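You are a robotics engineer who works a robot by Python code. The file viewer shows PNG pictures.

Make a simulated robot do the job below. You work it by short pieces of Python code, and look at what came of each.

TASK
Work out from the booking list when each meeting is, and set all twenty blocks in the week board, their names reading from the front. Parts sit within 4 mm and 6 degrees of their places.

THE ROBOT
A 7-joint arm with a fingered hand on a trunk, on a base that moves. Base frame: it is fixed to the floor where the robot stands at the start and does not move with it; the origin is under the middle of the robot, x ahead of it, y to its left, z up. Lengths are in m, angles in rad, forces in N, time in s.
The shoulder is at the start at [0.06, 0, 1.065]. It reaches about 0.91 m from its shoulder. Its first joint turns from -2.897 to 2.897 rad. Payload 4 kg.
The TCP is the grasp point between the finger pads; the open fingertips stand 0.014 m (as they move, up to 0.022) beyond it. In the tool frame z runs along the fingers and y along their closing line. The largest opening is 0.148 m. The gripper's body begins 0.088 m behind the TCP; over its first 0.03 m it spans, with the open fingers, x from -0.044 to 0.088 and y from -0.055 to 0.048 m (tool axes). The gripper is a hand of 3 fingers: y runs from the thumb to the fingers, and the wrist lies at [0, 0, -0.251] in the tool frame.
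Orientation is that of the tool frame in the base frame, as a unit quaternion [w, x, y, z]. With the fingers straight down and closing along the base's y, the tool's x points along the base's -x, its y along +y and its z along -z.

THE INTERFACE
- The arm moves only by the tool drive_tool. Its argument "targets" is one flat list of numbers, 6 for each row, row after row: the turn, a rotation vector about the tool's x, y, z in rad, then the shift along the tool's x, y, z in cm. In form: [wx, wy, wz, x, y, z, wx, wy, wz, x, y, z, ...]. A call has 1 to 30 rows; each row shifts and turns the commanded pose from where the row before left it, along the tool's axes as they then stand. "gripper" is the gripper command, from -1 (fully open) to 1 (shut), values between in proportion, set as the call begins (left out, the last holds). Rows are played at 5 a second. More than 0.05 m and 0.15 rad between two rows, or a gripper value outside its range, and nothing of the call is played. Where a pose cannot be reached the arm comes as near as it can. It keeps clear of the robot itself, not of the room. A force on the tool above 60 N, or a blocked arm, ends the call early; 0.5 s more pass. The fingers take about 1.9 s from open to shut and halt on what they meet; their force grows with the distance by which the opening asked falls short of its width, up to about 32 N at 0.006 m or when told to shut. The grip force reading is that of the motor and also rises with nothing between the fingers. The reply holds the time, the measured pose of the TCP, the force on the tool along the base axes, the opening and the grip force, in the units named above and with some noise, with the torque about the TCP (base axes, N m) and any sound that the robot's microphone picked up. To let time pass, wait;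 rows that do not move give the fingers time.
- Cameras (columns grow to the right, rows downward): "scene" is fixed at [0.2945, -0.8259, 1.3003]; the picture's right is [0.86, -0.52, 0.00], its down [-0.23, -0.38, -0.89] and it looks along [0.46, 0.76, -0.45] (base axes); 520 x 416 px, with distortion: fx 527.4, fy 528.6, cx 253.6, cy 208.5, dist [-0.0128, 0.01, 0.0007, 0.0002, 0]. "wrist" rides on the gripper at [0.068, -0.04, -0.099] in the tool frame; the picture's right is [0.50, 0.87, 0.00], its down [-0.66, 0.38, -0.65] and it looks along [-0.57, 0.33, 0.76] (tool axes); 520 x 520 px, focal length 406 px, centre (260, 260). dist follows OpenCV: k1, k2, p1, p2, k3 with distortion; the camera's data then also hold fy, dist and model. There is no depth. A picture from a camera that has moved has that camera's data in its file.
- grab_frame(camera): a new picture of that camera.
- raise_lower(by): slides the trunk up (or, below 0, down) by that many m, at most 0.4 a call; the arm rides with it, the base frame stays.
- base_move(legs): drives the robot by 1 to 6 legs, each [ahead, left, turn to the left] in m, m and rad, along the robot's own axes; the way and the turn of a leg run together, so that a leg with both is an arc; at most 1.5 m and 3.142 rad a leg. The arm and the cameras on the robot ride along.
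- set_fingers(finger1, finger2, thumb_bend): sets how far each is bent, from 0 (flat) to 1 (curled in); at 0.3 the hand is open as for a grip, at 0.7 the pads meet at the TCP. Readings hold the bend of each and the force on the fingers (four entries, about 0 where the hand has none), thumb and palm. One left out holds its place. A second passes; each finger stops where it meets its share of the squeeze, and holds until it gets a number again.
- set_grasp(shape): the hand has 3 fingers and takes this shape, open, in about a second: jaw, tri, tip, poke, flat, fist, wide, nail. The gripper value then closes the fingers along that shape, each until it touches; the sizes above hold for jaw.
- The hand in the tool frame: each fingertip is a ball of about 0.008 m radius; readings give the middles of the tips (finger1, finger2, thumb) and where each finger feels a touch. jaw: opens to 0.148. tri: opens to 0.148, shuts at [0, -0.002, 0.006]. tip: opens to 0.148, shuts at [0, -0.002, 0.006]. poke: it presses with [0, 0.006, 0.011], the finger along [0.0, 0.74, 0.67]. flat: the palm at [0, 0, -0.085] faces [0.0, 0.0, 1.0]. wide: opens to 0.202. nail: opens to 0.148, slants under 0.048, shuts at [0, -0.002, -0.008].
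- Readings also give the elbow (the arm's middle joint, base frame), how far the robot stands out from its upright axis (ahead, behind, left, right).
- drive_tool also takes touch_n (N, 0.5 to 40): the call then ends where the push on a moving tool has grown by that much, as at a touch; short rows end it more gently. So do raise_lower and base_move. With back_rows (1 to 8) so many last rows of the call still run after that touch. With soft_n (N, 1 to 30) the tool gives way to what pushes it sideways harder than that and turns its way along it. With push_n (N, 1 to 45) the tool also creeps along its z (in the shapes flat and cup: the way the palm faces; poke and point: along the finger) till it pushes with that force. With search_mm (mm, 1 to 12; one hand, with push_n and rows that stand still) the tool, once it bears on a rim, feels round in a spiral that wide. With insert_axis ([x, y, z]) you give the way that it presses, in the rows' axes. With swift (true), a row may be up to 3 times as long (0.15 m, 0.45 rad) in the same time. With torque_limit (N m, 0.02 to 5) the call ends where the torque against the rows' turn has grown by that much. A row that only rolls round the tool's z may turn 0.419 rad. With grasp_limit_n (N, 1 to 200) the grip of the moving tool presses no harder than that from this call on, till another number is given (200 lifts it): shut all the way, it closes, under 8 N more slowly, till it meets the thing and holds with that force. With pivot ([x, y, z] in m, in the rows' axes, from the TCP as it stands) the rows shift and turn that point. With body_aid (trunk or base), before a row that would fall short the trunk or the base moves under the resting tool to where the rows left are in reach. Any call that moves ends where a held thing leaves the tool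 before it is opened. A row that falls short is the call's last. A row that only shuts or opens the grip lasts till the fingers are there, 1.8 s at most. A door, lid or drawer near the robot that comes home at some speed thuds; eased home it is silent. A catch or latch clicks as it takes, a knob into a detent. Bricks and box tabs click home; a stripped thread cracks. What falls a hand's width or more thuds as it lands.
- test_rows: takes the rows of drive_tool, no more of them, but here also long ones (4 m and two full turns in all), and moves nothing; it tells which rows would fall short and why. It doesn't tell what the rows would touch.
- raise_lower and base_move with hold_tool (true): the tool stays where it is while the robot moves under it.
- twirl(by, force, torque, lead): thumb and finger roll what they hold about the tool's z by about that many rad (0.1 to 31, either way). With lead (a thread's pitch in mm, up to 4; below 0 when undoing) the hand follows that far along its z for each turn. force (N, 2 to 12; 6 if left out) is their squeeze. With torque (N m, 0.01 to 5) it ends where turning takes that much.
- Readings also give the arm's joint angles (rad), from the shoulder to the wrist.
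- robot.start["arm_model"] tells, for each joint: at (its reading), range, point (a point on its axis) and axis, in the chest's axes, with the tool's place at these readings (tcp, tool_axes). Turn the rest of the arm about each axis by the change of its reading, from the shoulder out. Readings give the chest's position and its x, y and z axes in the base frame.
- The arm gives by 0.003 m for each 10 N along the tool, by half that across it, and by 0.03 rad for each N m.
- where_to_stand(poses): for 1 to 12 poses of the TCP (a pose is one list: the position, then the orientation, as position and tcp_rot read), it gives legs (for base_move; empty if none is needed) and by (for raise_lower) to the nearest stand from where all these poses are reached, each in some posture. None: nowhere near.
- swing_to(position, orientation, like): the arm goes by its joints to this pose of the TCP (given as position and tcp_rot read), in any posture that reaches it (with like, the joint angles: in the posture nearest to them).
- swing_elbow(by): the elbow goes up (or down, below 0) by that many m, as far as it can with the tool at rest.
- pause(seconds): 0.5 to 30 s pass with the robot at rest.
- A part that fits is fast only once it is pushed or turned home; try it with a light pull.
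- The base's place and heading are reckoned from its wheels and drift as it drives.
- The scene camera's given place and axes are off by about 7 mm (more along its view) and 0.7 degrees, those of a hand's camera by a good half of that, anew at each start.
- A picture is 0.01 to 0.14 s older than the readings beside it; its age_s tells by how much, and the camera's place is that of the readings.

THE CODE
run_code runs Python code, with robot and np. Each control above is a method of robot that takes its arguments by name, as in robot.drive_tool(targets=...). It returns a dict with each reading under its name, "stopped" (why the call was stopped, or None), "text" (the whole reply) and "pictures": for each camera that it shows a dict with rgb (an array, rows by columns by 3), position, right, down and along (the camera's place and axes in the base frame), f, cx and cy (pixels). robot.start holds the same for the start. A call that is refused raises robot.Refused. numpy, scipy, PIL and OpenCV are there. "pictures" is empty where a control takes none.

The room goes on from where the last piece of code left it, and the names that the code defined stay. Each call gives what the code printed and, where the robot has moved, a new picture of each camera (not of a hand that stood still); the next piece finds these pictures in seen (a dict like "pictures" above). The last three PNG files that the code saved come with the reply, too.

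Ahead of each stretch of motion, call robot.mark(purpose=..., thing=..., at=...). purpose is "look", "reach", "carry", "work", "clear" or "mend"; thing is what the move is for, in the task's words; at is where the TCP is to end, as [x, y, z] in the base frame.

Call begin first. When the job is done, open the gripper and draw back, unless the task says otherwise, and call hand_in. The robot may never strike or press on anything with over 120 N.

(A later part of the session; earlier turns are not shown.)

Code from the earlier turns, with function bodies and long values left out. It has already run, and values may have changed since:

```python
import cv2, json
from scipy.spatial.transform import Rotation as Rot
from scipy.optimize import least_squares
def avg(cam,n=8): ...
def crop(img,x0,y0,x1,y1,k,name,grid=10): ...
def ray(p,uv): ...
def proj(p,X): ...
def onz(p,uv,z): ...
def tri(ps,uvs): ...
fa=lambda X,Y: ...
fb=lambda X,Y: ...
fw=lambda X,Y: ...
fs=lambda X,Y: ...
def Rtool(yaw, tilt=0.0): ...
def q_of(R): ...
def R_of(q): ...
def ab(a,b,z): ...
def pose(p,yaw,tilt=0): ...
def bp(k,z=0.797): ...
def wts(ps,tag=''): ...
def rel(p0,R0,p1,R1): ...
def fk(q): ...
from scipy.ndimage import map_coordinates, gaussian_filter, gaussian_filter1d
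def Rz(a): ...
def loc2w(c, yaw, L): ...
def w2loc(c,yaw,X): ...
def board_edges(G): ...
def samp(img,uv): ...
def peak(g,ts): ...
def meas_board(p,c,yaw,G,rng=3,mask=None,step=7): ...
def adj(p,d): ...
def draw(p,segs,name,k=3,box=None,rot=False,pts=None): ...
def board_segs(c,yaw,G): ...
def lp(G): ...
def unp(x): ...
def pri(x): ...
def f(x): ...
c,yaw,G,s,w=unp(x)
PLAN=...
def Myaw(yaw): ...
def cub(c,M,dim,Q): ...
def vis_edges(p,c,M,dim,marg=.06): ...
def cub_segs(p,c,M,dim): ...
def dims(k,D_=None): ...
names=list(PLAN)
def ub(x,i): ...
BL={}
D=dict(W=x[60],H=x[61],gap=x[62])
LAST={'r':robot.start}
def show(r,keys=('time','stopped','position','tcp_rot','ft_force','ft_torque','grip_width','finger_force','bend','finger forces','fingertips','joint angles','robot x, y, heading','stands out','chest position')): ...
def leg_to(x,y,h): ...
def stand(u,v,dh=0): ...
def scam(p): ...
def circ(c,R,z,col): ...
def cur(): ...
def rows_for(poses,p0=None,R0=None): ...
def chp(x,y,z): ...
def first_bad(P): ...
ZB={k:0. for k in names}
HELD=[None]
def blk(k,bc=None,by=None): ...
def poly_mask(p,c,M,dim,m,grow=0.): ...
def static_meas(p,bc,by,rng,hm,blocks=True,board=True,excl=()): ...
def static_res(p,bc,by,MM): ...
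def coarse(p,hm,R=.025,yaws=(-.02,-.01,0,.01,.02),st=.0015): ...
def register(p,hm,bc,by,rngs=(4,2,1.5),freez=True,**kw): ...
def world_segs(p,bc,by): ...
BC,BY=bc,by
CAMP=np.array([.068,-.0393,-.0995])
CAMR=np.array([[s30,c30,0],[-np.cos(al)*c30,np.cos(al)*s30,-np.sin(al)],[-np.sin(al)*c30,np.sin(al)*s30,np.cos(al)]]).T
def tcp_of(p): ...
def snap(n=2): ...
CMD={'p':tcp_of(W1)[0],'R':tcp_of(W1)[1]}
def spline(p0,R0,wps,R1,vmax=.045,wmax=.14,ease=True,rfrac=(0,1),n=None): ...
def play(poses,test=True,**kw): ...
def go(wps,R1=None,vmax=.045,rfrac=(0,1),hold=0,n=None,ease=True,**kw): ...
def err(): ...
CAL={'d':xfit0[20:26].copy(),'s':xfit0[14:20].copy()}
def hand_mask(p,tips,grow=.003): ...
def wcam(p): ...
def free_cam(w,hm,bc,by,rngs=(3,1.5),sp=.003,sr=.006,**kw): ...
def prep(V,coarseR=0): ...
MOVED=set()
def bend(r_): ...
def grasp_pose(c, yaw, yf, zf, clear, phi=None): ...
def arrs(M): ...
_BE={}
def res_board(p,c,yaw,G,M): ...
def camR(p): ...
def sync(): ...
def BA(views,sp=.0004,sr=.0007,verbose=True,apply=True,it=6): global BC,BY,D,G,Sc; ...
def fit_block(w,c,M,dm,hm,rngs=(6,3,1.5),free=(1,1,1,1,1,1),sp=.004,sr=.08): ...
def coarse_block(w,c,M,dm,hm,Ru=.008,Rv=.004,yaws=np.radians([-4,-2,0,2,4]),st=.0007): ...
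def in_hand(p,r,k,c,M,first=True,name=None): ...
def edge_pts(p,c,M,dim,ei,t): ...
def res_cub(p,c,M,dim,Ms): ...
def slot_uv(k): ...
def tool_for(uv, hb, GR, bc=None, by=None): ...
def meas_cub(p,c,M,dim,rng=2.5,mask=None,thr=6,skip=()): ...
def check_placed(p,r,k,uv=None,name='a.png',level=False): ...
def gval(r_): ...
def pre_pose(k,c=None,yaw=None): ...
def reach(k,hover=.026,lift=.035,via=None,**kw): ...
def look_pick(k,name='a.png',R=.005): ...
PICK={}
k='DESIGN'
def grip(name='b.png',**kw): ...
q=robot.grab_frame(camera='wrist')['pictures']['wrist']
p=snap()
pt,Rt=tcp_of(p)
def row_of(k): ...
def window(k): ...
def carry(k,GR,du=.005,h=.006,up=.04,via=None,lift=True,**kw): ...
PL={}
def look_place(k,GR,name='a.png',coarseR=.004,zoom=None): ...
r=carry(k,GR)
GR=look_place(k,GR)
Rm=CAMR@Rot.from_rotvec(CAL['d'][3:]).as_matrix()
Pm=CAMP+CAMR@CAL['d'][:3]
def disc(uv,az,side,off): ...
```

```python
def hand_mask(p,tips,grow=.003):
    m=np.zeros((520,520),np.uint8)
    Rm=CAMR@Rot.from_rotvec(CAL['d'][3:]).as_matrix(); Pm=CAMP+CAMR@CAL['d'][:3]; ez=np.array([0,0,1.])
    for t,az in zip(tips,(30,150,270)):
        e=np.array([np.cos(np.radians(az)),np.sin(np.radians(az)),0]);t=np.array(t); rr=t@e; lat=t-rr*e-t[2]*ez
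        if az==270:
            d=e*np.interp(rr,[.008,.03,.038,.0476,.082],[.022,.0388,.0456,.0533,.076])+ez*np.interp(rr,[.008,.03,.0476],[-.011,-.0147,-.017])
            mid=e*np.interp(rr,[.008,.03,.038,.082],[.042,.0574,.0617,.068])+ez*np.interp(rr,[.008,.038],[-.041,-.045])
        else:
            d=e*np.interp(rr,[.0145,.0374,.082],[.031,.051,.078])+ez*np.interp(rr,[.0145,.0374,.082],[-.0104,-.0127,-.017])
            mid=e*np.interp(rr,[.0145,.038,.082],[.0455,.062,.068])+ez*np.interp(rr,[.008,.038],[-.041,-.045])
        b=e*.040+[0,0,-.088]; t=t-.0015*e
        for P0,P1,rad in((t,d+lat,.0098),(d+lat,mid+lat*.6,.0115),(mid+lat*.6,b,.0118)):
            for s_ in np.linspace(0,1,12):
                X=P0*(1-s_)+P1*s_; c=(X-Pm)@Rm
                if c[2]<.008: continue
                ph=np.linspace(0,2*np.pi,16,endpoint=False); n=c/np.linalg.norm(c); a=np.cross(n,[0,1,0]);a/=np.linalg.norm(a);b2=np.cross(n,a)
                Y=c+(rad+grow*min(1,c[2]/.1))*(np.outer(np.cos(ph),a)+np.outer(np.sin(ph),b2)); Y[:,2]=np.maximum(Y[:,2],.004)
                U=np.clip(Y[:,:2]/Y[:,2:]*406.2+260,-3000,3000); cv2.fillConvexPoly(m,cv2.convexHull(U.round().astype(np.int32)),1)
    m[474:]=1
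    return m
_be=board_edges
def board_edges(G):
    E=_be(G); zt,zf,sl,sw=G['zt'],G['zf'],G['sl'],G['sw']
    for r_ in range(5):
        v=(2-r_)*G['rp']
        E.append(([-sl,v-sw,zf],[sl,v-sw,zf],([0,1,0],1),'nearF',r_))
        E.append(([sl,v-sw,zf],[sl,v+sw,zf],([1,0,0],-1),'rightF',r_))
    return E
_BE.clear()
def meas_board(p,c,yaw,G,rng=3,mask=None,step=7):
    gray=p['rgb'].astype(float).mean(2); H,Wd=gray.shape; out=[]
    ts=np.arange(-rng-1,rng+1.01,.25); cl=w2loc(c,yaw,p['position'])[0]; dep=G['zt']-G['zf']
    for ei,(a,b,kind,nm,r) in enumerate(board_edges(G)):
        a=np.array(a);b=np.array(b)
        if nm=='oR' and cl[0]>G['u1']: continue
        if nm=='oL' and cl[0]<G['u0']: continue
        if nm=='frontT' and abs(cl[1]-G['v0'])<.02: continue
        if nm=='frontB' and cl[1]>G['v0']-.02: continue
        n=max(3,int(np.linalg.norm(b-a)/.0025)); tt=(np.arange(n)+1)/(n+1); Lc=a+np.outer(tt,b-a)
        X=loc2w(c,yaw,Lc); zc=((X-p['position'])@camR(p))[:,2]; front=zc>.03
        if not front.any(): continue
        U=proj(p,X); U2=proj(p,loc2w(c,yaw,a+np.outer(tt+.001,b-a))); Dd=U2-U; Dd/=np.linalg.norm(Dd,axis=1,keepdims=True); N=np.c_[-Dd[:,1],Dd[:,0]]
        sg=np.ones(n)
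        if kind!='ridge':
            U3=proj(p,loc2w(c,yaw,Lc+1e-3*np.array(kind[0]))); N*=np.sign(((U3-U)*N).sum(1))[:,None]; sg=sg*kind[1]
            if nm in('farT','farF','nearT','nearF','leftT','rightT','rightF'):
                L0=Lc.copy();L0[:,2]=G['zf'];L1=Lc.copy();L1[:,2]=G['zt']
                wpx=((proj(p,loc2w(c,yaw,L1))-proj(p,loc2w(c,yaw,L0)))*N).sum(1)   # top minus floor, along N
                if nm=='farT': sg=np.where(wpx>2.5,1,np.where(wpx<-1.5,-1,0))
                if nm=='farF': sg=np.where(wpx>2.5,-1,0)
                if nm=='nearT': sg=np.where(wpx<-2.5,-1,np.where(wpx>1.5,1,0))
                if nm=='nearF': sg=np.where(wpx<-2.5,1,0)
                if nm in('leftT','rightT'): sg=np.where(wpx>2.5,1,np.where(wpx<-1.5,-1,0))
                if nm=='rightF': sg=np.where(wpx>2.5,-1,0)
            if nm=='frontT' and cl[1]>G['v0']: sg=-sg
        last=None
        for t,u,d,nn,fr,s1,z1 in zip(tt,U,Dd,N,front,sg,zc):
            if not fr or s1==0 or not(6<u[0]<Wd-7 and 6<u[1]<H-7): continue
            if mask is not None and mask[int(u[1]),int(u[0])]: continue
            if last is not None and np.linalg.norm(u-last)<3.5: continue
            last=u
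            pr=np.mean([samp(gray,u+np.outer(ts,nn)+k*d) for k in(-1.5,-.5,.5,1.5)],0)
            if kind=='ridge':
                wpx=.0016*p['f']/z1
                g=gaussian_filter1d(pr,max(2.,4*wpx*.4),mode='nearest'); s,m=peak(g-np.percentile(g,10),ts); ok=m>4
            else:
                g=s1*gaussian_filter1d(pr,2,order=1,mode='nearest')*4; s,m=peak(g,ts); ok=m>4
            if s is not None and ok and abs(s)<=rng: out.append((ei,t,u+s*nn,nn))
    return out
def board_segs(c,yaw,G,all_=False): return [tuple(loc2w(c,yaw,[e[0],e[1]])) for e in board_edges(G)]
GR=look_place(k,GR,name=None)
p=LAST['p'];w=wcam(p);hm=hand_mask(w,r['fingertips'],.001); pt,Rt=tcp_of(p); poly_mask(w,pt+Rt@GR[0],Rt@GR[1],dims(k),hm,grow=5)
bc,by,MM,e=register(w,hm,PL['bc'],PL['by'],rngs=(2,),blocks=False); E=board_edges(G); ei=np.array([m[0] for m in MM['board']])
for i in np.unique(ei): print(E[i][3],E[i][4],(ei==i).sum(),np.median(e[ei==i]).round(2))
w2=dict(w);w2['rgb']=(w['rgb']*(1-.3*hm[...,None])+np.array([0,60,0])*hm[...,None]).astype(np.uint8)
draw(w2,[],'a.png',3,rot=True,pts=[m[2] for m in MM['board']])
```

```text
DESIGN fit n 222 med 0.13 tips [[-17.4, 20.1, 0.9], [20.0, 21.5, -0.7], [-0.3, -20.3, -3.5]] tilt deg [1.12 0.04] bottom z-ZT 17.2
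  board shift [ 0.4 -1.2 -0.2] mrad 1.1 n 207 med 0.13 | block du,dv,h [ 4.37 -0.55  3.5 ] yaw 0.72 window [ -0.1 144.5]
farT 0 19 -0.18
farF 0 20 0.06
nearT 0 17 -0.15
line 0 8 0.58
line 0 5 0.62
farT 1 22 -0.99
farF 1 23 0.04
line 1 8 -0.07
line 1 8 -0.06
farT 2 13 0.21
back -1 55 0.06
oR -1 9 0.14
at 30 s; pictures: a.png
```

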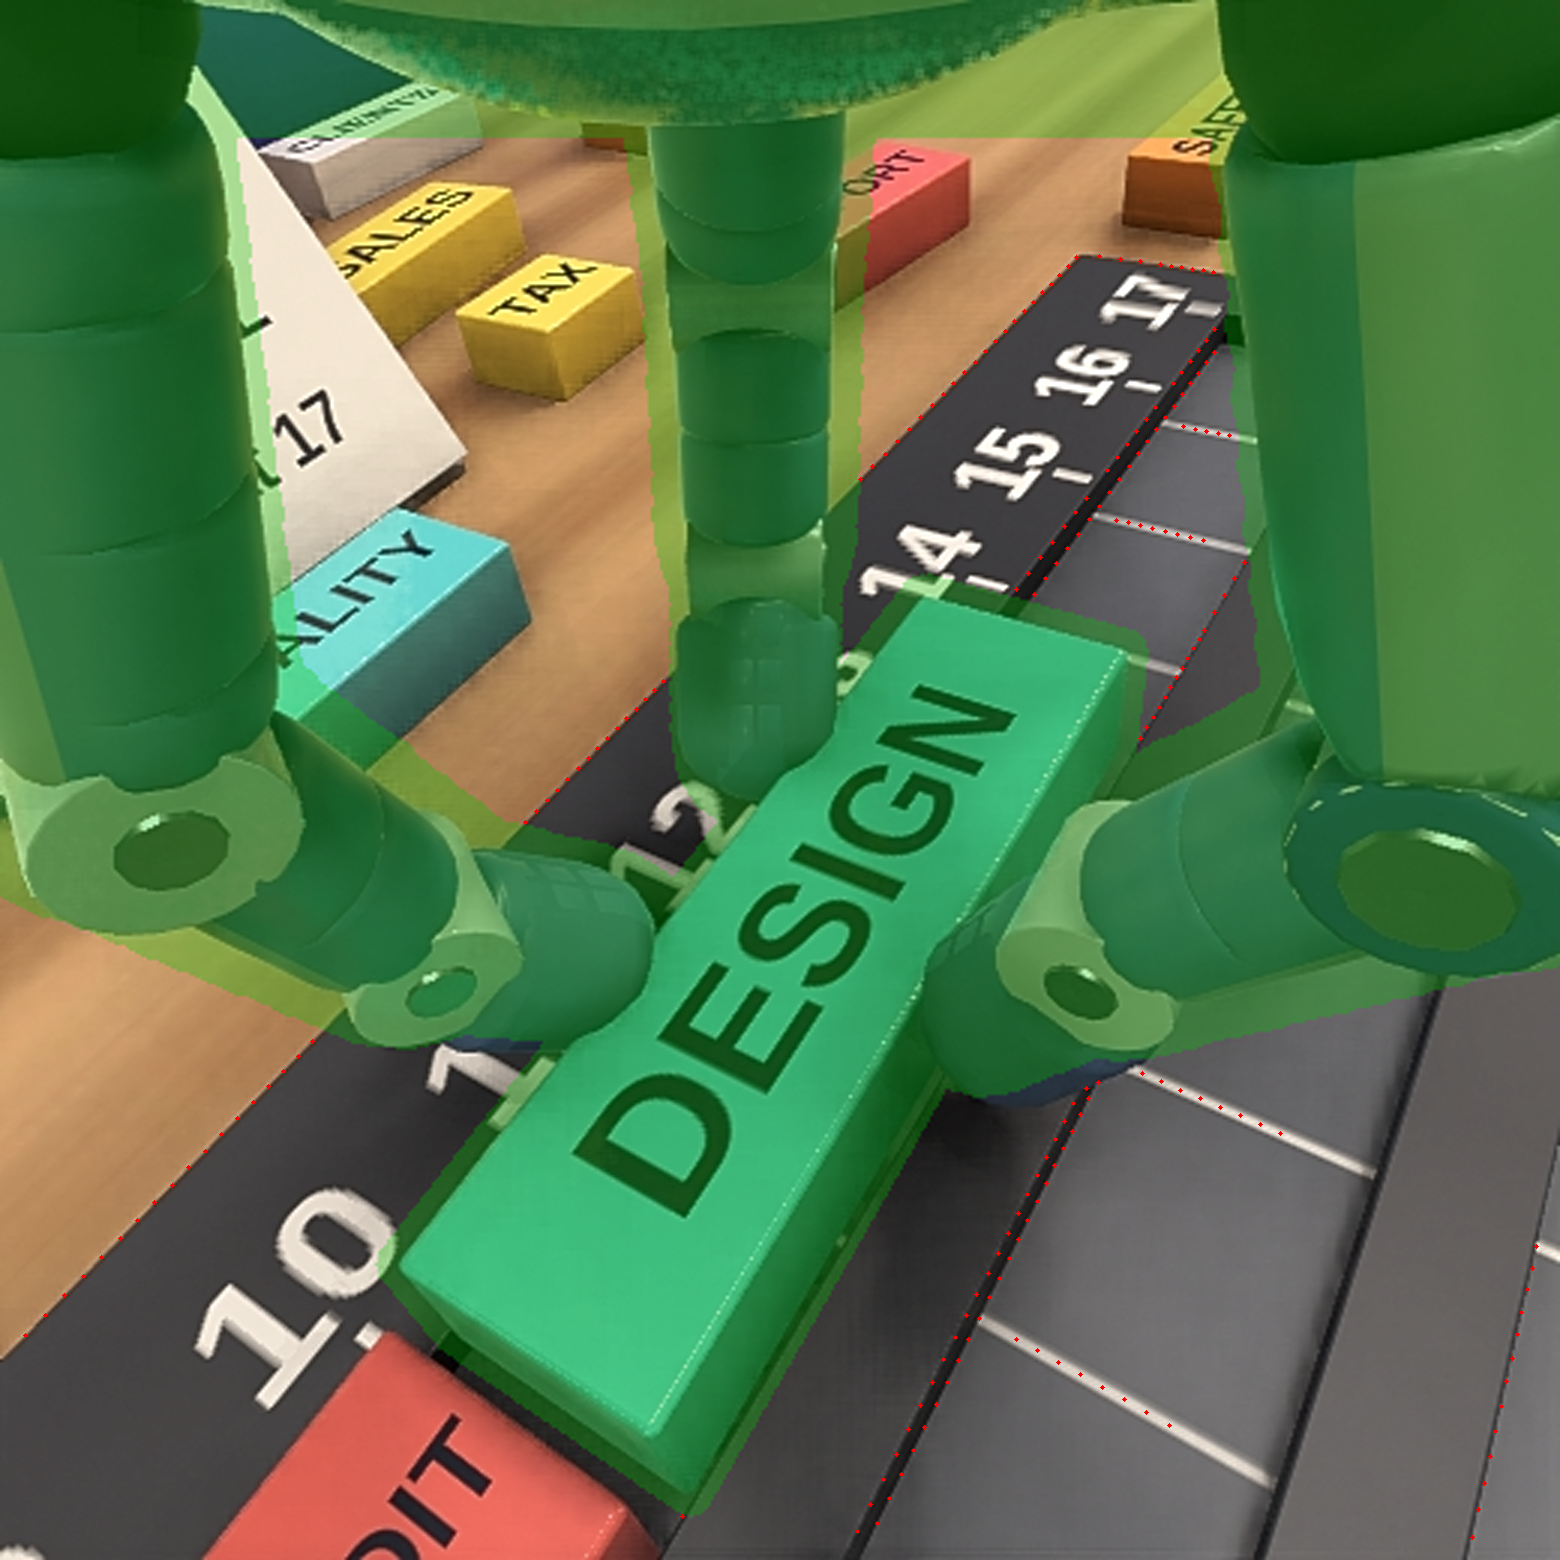

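```python
def register6(w,hm,bc,by,rngs=(2,1.5),**kw):
    x=np.zeros(6)
    for rng in rngs:
        MM=static_meas(adj(w,x),bc,by,rng,hm,**kw)
        x=least_squares(lambda x:np.r_[static_res(adj(w,x),bc,by,MM)/.8,x[:3]/.002,x[3:]/.002],x,x_scale=.002,loss='soft_l1').x
    return adj(w,x),x,static_res(adj(w,x),bc,by,MM)
def look_place(k,GR,name='a.png',coarseR=.004,zoom=None):
    p=snap(); r=LAST['r']; pt,Rt=tcp_of(p); w=wcam(p)
    GR2=in_hand(p,r,k,pt+Rt@GR[0],Rt@GR[1],first=True,name=zoom); c,M=pt+Rt@GR2[0],Rt@GR2[1]
    hm=hand_mask(w,r['fingertips'],.001); poly_mask(w,c,M,dims(k),hm,grow=5)
    bc,by=coarse(w,hm,R=coarseR,yaws=(-.015,0,.015) if coarseR>.008 else (0,),st=.001 if coarseR<.008 else .0015)
    bc,by,MM,e=register(w,hm,bc,by,rngs=(5,2.5,1.5),blocks=False)
    l=w2loc(bc,by,c-M[:,2]*D['H'])[0]; Ml=Myaw(by).T@M; d=l-[*slot_uv(k),G['zt']]; yw=np.arctan2(Ml[1,0],Ml[0,0])
    w6,x6,e6=register6(w,hm,bc,by,blocks=False); Rr=camR(w6)@camR(w).T; c6=w6['position']+Rr@(c-w['position']); M6=Rr@M
    d6=w2loc(bc,by,c6-M6[:,2]*D['H'])[0]-[*slot_uv(k),G['zt']]; Ml6=Myaw(by).T@M6; yw6=np.arctan2(Ml6[1,0],Ml6[0,0])
    print('  board shift',(1e3*(bc-BC)).round(1),'mrad %.1f'%(1e3*(by-BY)),'n',len(e),'med %.2f'%np.median(abs(e)),'| block du,dv,h',(1e3*d).round(2),'yaw %.2f'%np.degrees(yw),'| 6dof',(1e3*d6).round(2),'%.2f'%np.degrees(yw6),'med %.2f'%np.median(abs(e6)),'window',np.round(1e3*np.array(window(k)),1))
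    if name: draw(w,world_segs(w,bc,by)+[(*s,(255,255,0)) for s in cub_segs(w,c,M,dims(k))],name,3,rot=True,pts=[m[2] for m in MM['board']])
    PL.update(GR=GR2,bc=bc,by=by,d=d,yaw=yw,tilt=Ml[2,:2],d6=d6); return GR2
def align(k,du,h=.0015,dv=0.):
    p1,R1=tool_for(slot_uv(k)+[du,dv],h,PL['GR'],PL['bc'],PL['by']); sync()
    return go([p1],R1,n=2,ease=False,vmax=.004)
r=align(k,.0015); GR=look_place(k,GR,name=None); print(err())
```

```text
DESIGN fit n 228 med 0.17 tips [[-17.2, 20.2, 0.5], [20.3, 21.7, -1.0], [-0.0, -20.2, -3.7]] tilt deg [-0.09  0.44] bottom z-ZT 16.4
  board shift [ 0.6 -0.7  0.9] mrad -2.5 n 215 med 0.18 | block du,dv,h [1.07 0.21 1.6 ] yaw 0.04 | 6dof [1.2  0.13 1.53] -0.02 med 0.13 window [ -0.1 144.5]
('meas-cmd mm', array([0.6224, 0.3742, 0.9834]), 'mrad', array([ 1.4399, -4.2134, -2.9701]), 'read-cam mm', array([-0.7711, -1.3417, -0.4465]))
at 31 s; pictures: scene, wrist
```

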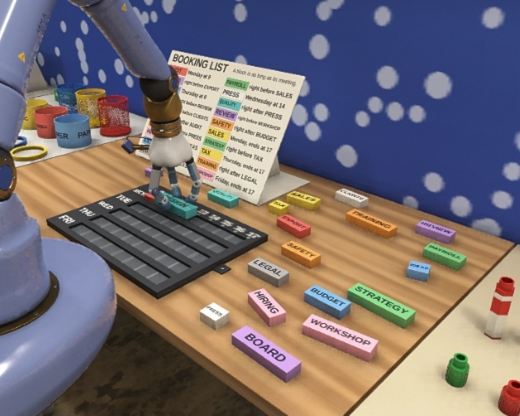

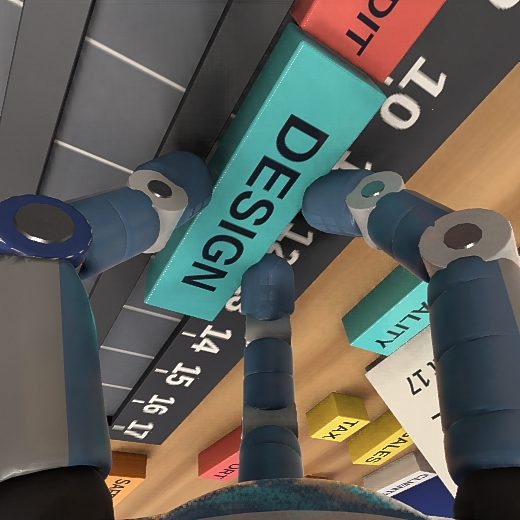

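```python
FS=[.019,.027]
def fingers(rf,rt):
    r=robot.set_fingers(finger1=bend(rf),finger2=bend(rf),thumb_bend=bend(rt)); LAST['r']=r; FS[:]=[rf,rt]; return r
def insert(k,du_end,du_in=None,h_end=-.0036,dv=0.):
    d=(PL['d']+PL['d6'])/2; du_in=d[0] if du_in is None else du_in
    sync(); Mb=Myaw(PL['by']); p0=CMD['p'].copy(); R1=CMD['R']
    hs=[max(.0008,d[2]-.0008),-.0004,-.0017,-.0027,h_end]; us=[du_in,du_in,du_in,(du_in+du_end)/2,du_end]
    P=[(p0+Mb@[u-d[0],dv-d[1],h-d[2]],R1) for u,h in zip(us,hs)]
    r=play(P,touch_n=3); show(r,('time','ft_force','finger forces'))
    return r
def release(k,name='a.png'):
    robot.mark(purpose='clear',thing=k+' block',at=(CMD['p']+[0,0,.035]).tolist())
    r=fingers(FS[0]+.005,.042-FS[0]/2+.0105); show(r,('time','ft_force','finger forces','touch'))
    p=snap(); return check_placed(p,r,k,uv=slot_uv(k)+[PL['d'][0],0],name=name)
r=insert(k,-.0008); GR=look_place(k,GR,name=None)
if PL['d'][2]<-.002: release(k)
```

```text
time 32.1
  ft_force [-0.5, -0.7, -0.3]
  finger forces [4.4, 2.5, 0.0, 0.1, 7.2, 0.1]
DESIGN fit n 154 med 0.13 tips [[-17.1, 20.2, 0.9], [20.4, 21.6, -0.9], [0.0, -20.2, -3.7]] tilt deg [0.28 0.06] bottom z-ZT 11.7
  board shift [ 0.4 -0.7  1.4] mrad 1.0 n 207 med 0.11 | block du,dv,h [-0.29 -0.55 -3.65] yaw -0.18 | 6dof [-0.25 -0.6  -3.69] -0.16 med 0.14 window [ -0.1 144.5]
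  time 33.2
  ft_force [0.2, 0.2, -0.2]
  finger forces [0.1, 0.1, 0.1, 0.0, 0.1, 0.0]
DESIGN placed: du,dv,dz mm [-0.27 -0.8   0.3 ] yaw 0.30 tilt [-0.58  0.32] n 134 med 0.07
DESIGN placed: du,dv,dz mm [-0.54 -0.62  0.  ] yaw 0.01 tilt [-0.  0.] n 134 med 0.14
at 33 s; pictures: scene, wrist, a.png
```

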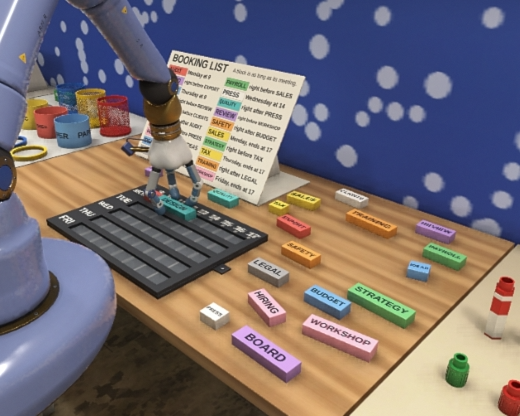

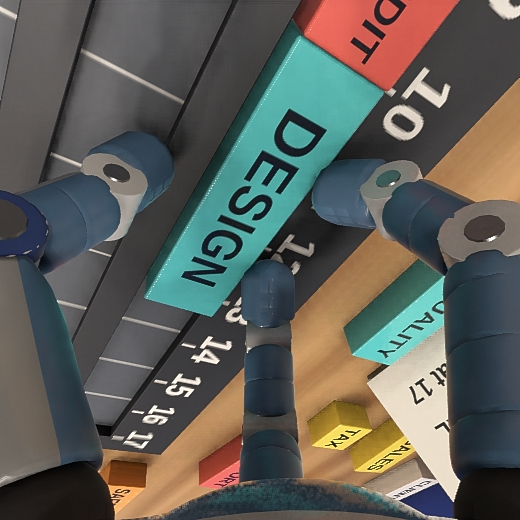

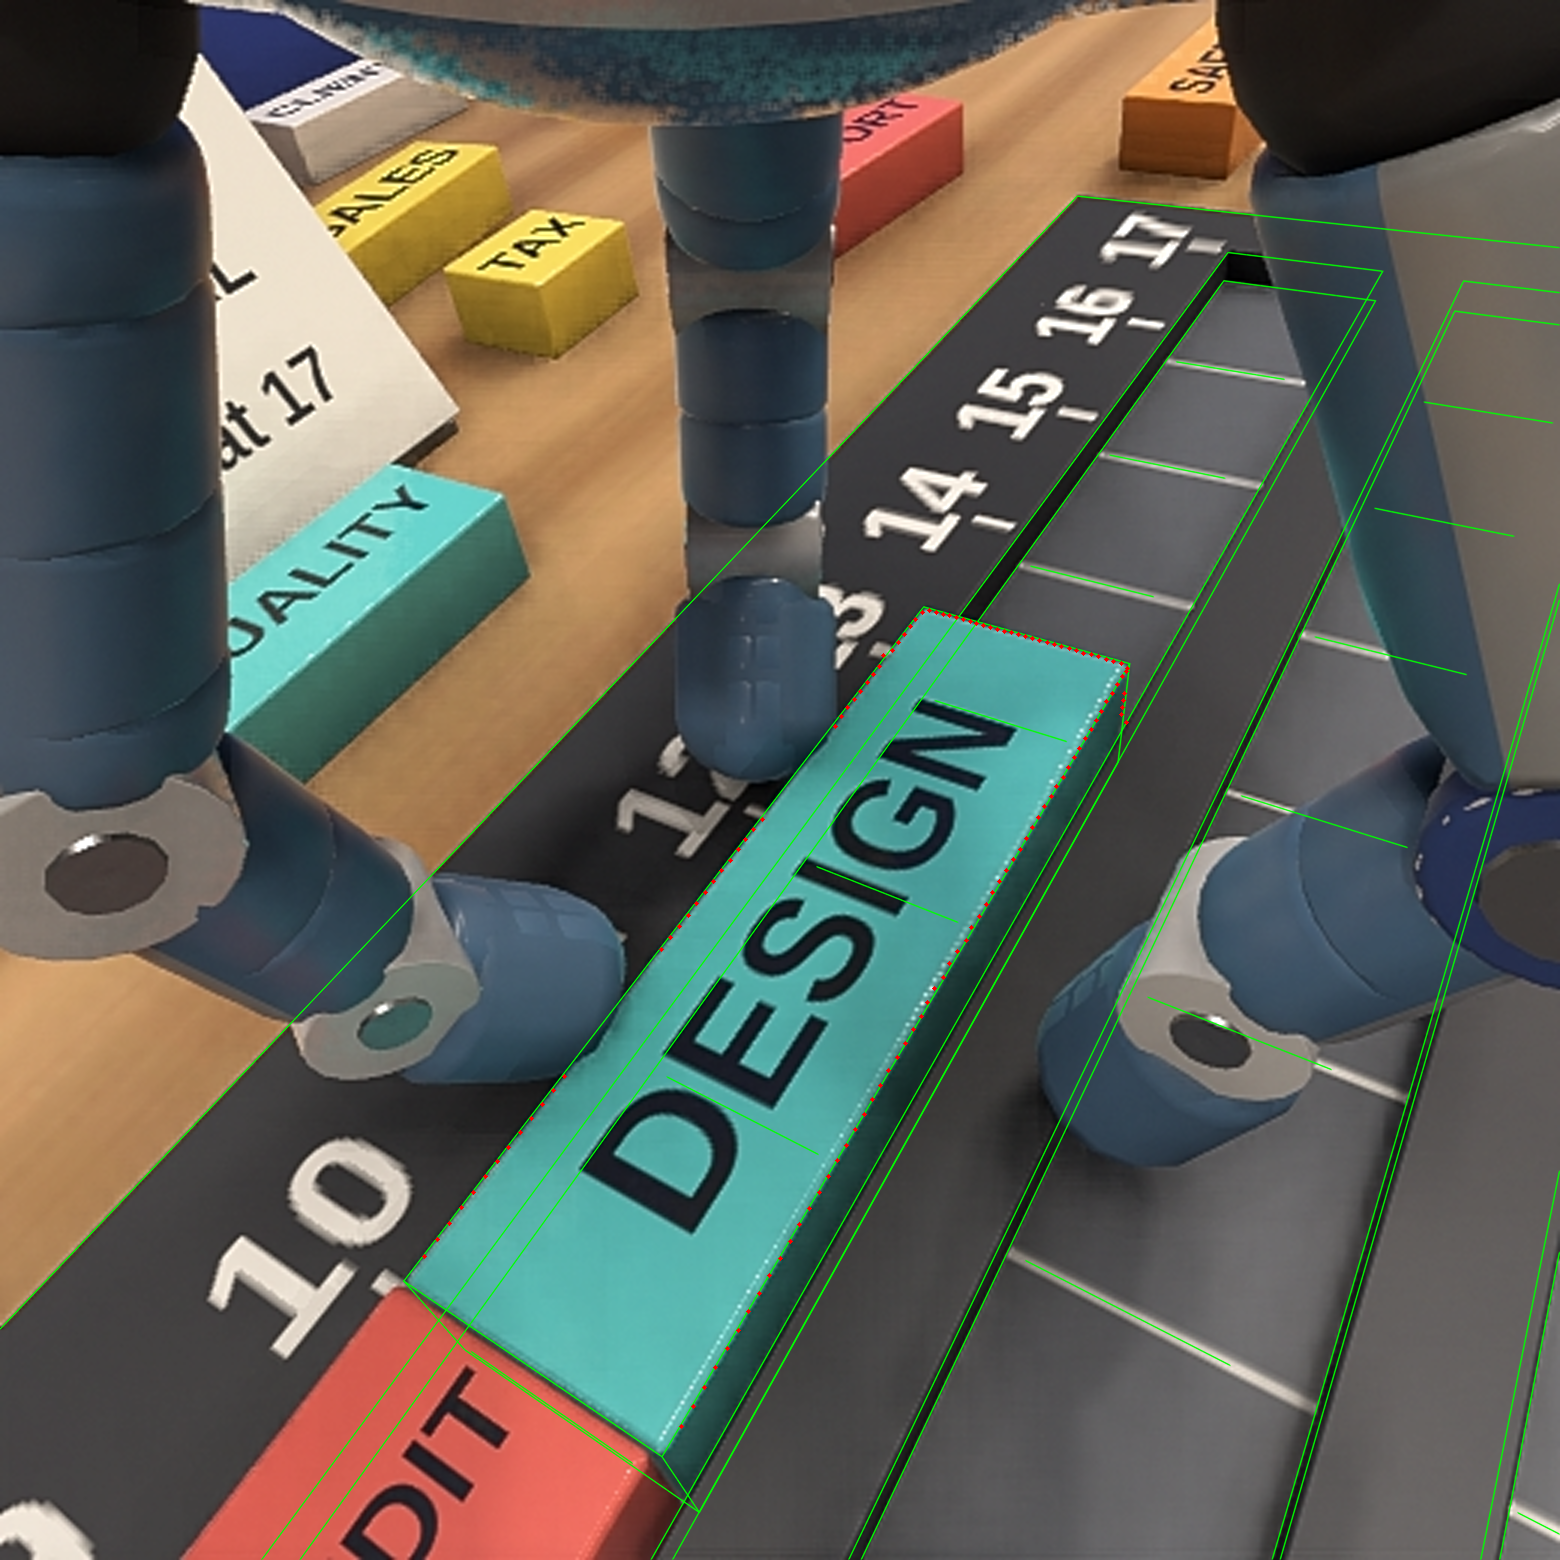

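```python
def rf_closed(k): return .0135 if PLAN[k][2]==1 else min(FS[0],.021)
def pre_pose(k,c=None,yaw=None):
    if c is None: c=blk(k)[0]; yaw=BY+BL[k][2]
    rf0=.0135 if PLAN[k][2]==1 else FS[0]
    return grasp_pose(c,yaw,rf0/2,.0003,max(.0018,(rf0-rf_closed(k))/2))
def grip(name=None,**kw):
    k=PICK['k']; pg,Rg=pre_pose(k,PICK['c'],PICK['yaw']); sync()
    r=go([pg],Rg,vmax=.011,**kw)
    if r['stopped']: return None
    rf=rf_closed(k); rt=.042-rf/2-.004
    if abs(rf-FS[0])<.0015: r=robot.set_fingers(thumb_bend=bend(rt)); LAST['r']=r; FS[1]=rt
    else: r=fingers(rf,rt)
    show(r,('time','ft_force','grip_width','finger forces'))
    MOVED.add(k); HELD[0]=k; p=snap()
    return in_hand(p,r,k,PICK['c'],PICK['M'],name=name)
BL['AUDIT'][0]=min(BL['AUDIT'][0],BL['DESIGN'][0]-dims('DESIGN')[0]/2-dims('AUDIT')[0]/2); print(FS,1e3*(BL['AUDIT'][:2]-slot_uv('AUDIT')))
k='HIRING'; r=reach(k); look_pick(k); GR=grip('b.png')
```

```text
[0.024, 0.043000000000000003] [ 0.1397 -0.5425]
HIRING seen: shift mm [ 0.5 -0.2  0.7] vs reg [-0.1  0.1  0.3] dyaw -0.08 n 824 221 med 0.18 0.12
  time 38.7
  ft_force [-0.6, -0.3, 1.2]
  grip_width 0.0316
  finger forces [2.4, 2.8, 0.1, 0.0, 5.1, 0.0]
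HIRING fit n 183 med 0.14 tips [[-18.0, 20.5, 0.6], [17.7, 21.7, -1.1], [0.1, -20.5, -5.5]] tilt deg [0.01 0.34] bottom z-ZT -0.4
at 39 s; pictures: scene, wrist, a.png, b.png
```

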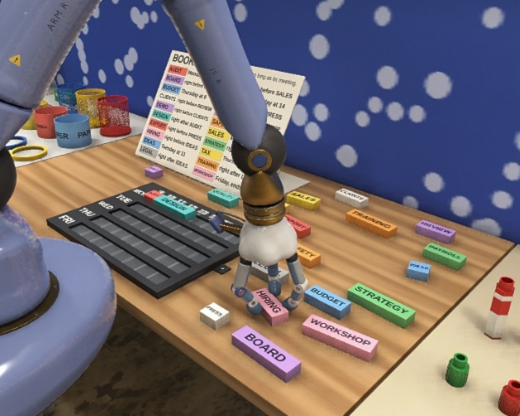

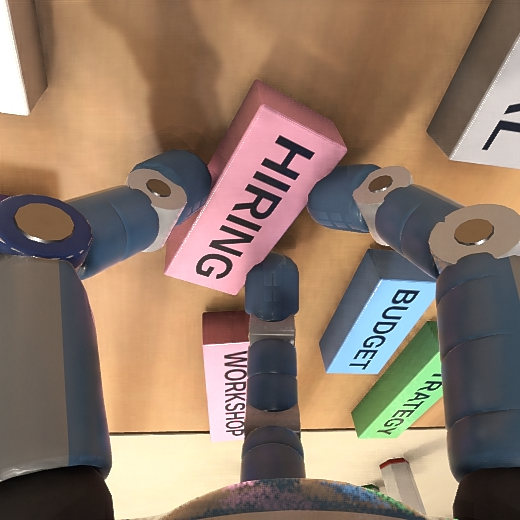

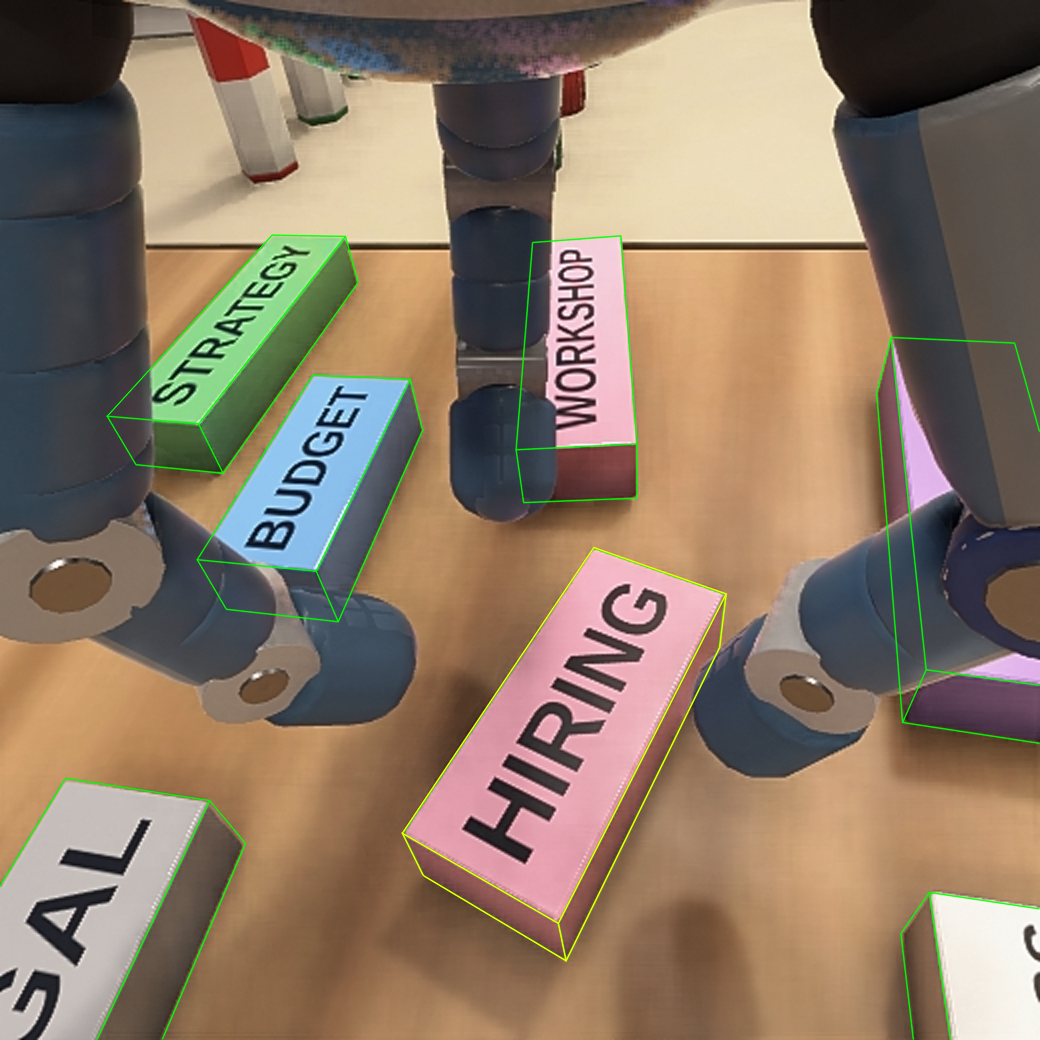

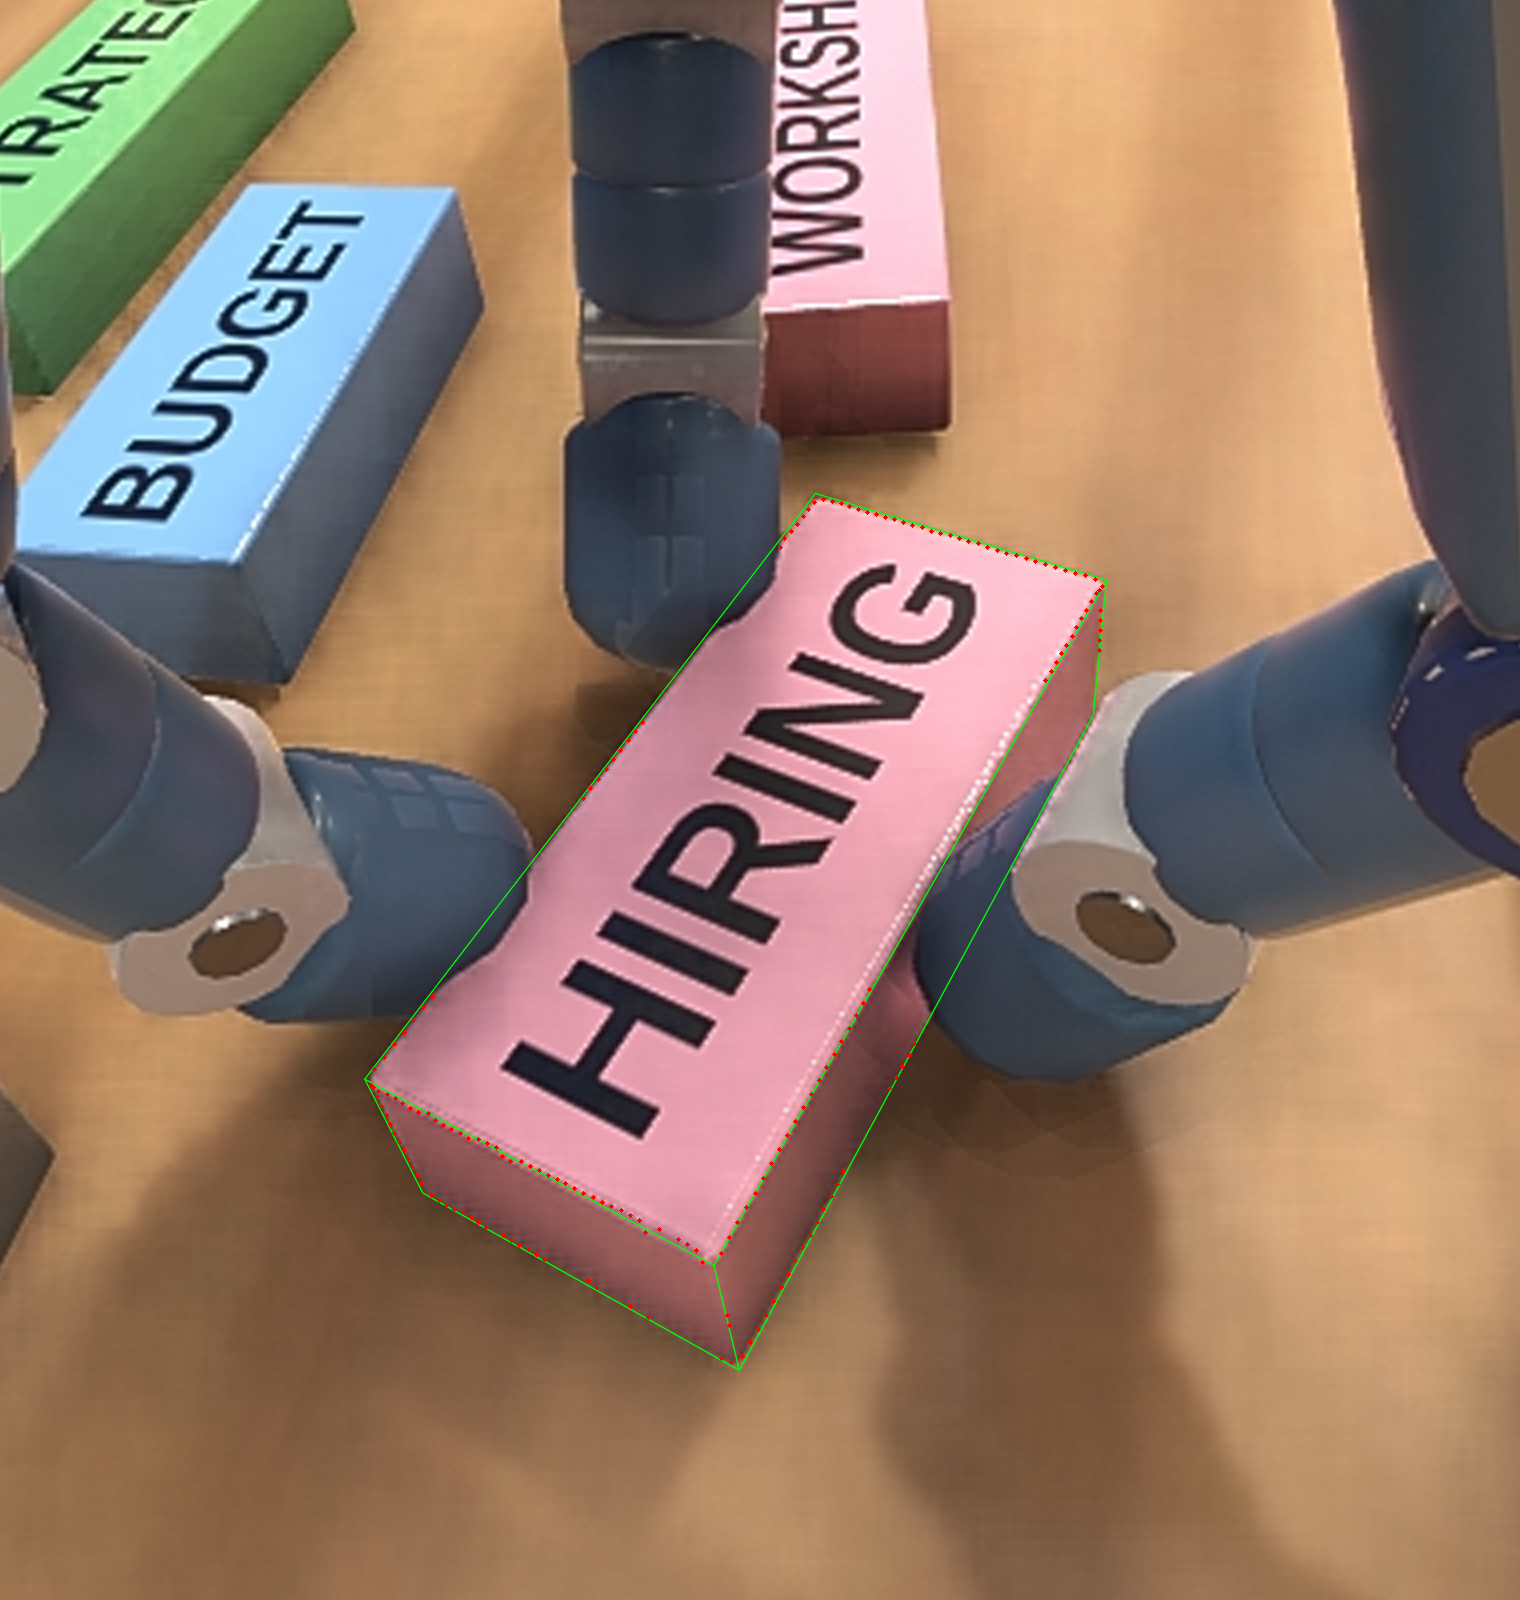

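```python
r=carry(k,GR,du=.002); GR=look_place(k,GR); print(err())
```

```text
time 42.1
  ft_force [-0.3, 0.3, -0.4]
  finger forces [3.8, 3.9, 0.1, 0.0, 7.9, 0.0]
HIRING fit n 207 med 0.12 tips [[-18.6, 20.1, -0.8], [18.9, 20.5, -1.0], [-0.5, -21.1, -4.3]] tilt deg [-0.62  0.79] bottom z-ZT 19.1
  board shift [ 1.3 -2.1 -0.4] mrad -0.0 n 342 med 0.11 | block du,dv,h [-0.94  0.43  5.58] yaw -1.02 | 6dof [-0.85  0.44  5.46] -0.99 med 0.12 window [ -0.5 216.5]
('meas-cmd mm', array([ 0.9618,  0.719 , -1.1686]), 'mrad', array([ 4.1362, -2.7023, -5.2008]), 'read-cam mm', array([-0.7133, -0.7074, -0.2767]))
at 42 s; pictures: scene, wrist, a.png
```

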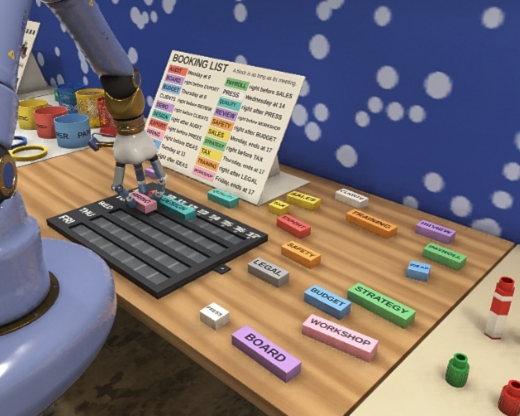

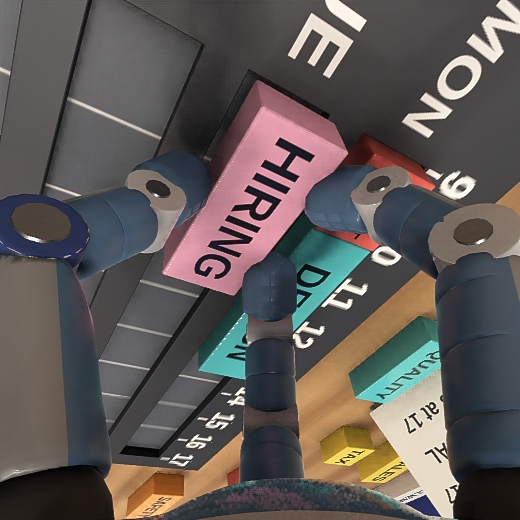

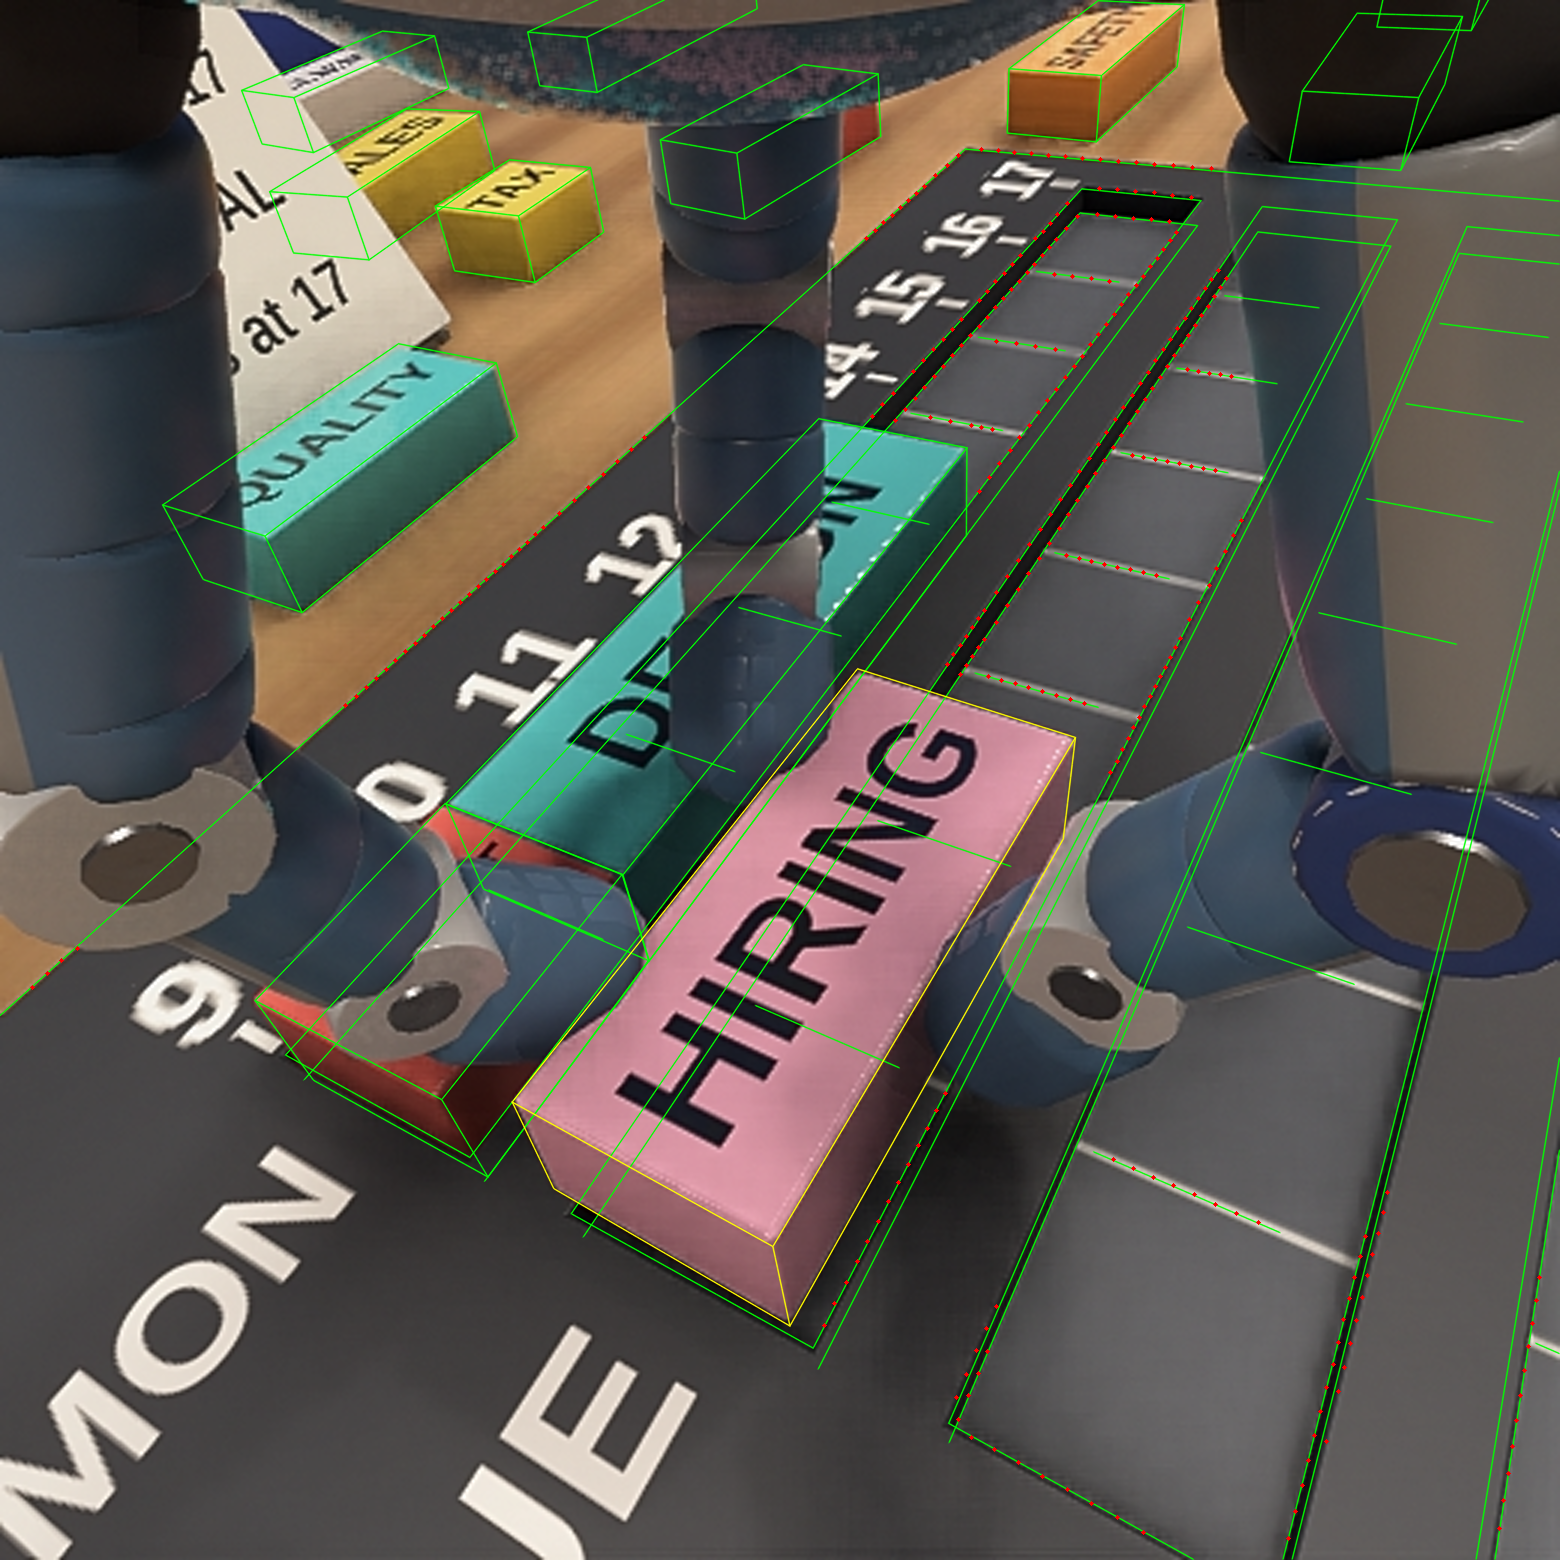

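```python
r=align(k,.001); GR=look_place(k,GR,name=None)
d=PL['d']
if abs(d[1])<.0008 and abs(PL['yaw'])<.008:
    r=insert(k,-.0003,du_in=max(d[0],.0007),h_end=-.0032); show(r,('touch',)); GR=look_place(k,GR,name=None,zoom='b.png')
```

```text
HIRING fit n 208 med 0.14 tips [[-18.6, 20.1, -0.8], [18.9, 20.5, -1.0], [-0.6, -21.1, -4.3]] tilt deg [0.06 0.09] bottom z-ZT 16.7
  board shift [ 0.6 -0.6  0.7] mrad 0.9 n 346 med 0.10 | block du,dv,h [ 2.26 -0.37  2.05] yaw 0.02 | 6dof [ 2.32 -0.39  1.91] 0.06 med 0.10 window [ -0.5 216.5]
  time 44.1
  ft_force [1.0, -1.5, 1.0]
  finger forces [3.9, 4.1, 0.0, 0.1, 8.0, 0.0]
  touch [[0.018, 0.006, 0.005], [-0.0179, 0.0062, 0.0062], [0.0006, -0.0245, 0.0073]]
HIRING fit n 145 med 0.13 tips [[-18.4, 20.4, -1.4], [19.1, 20.7, -1.4], [-0.4, -20.9, -5.0]] tilt deg [-0.41 -0.1 ] bottom z-ZT 11.8
  board shift [ 0.1 -1.4  0.6] mrad -1.2 n 333 med 0.14 | block du,dv,h [-0.92  0.24 -2.72] yaw 0.17 | 6dof [-0.72  0.29 -3.17] 0.17 med 0.12 window [ -0.5 216.5]
at 44 s; pictures: scene, wrist, b.png
```

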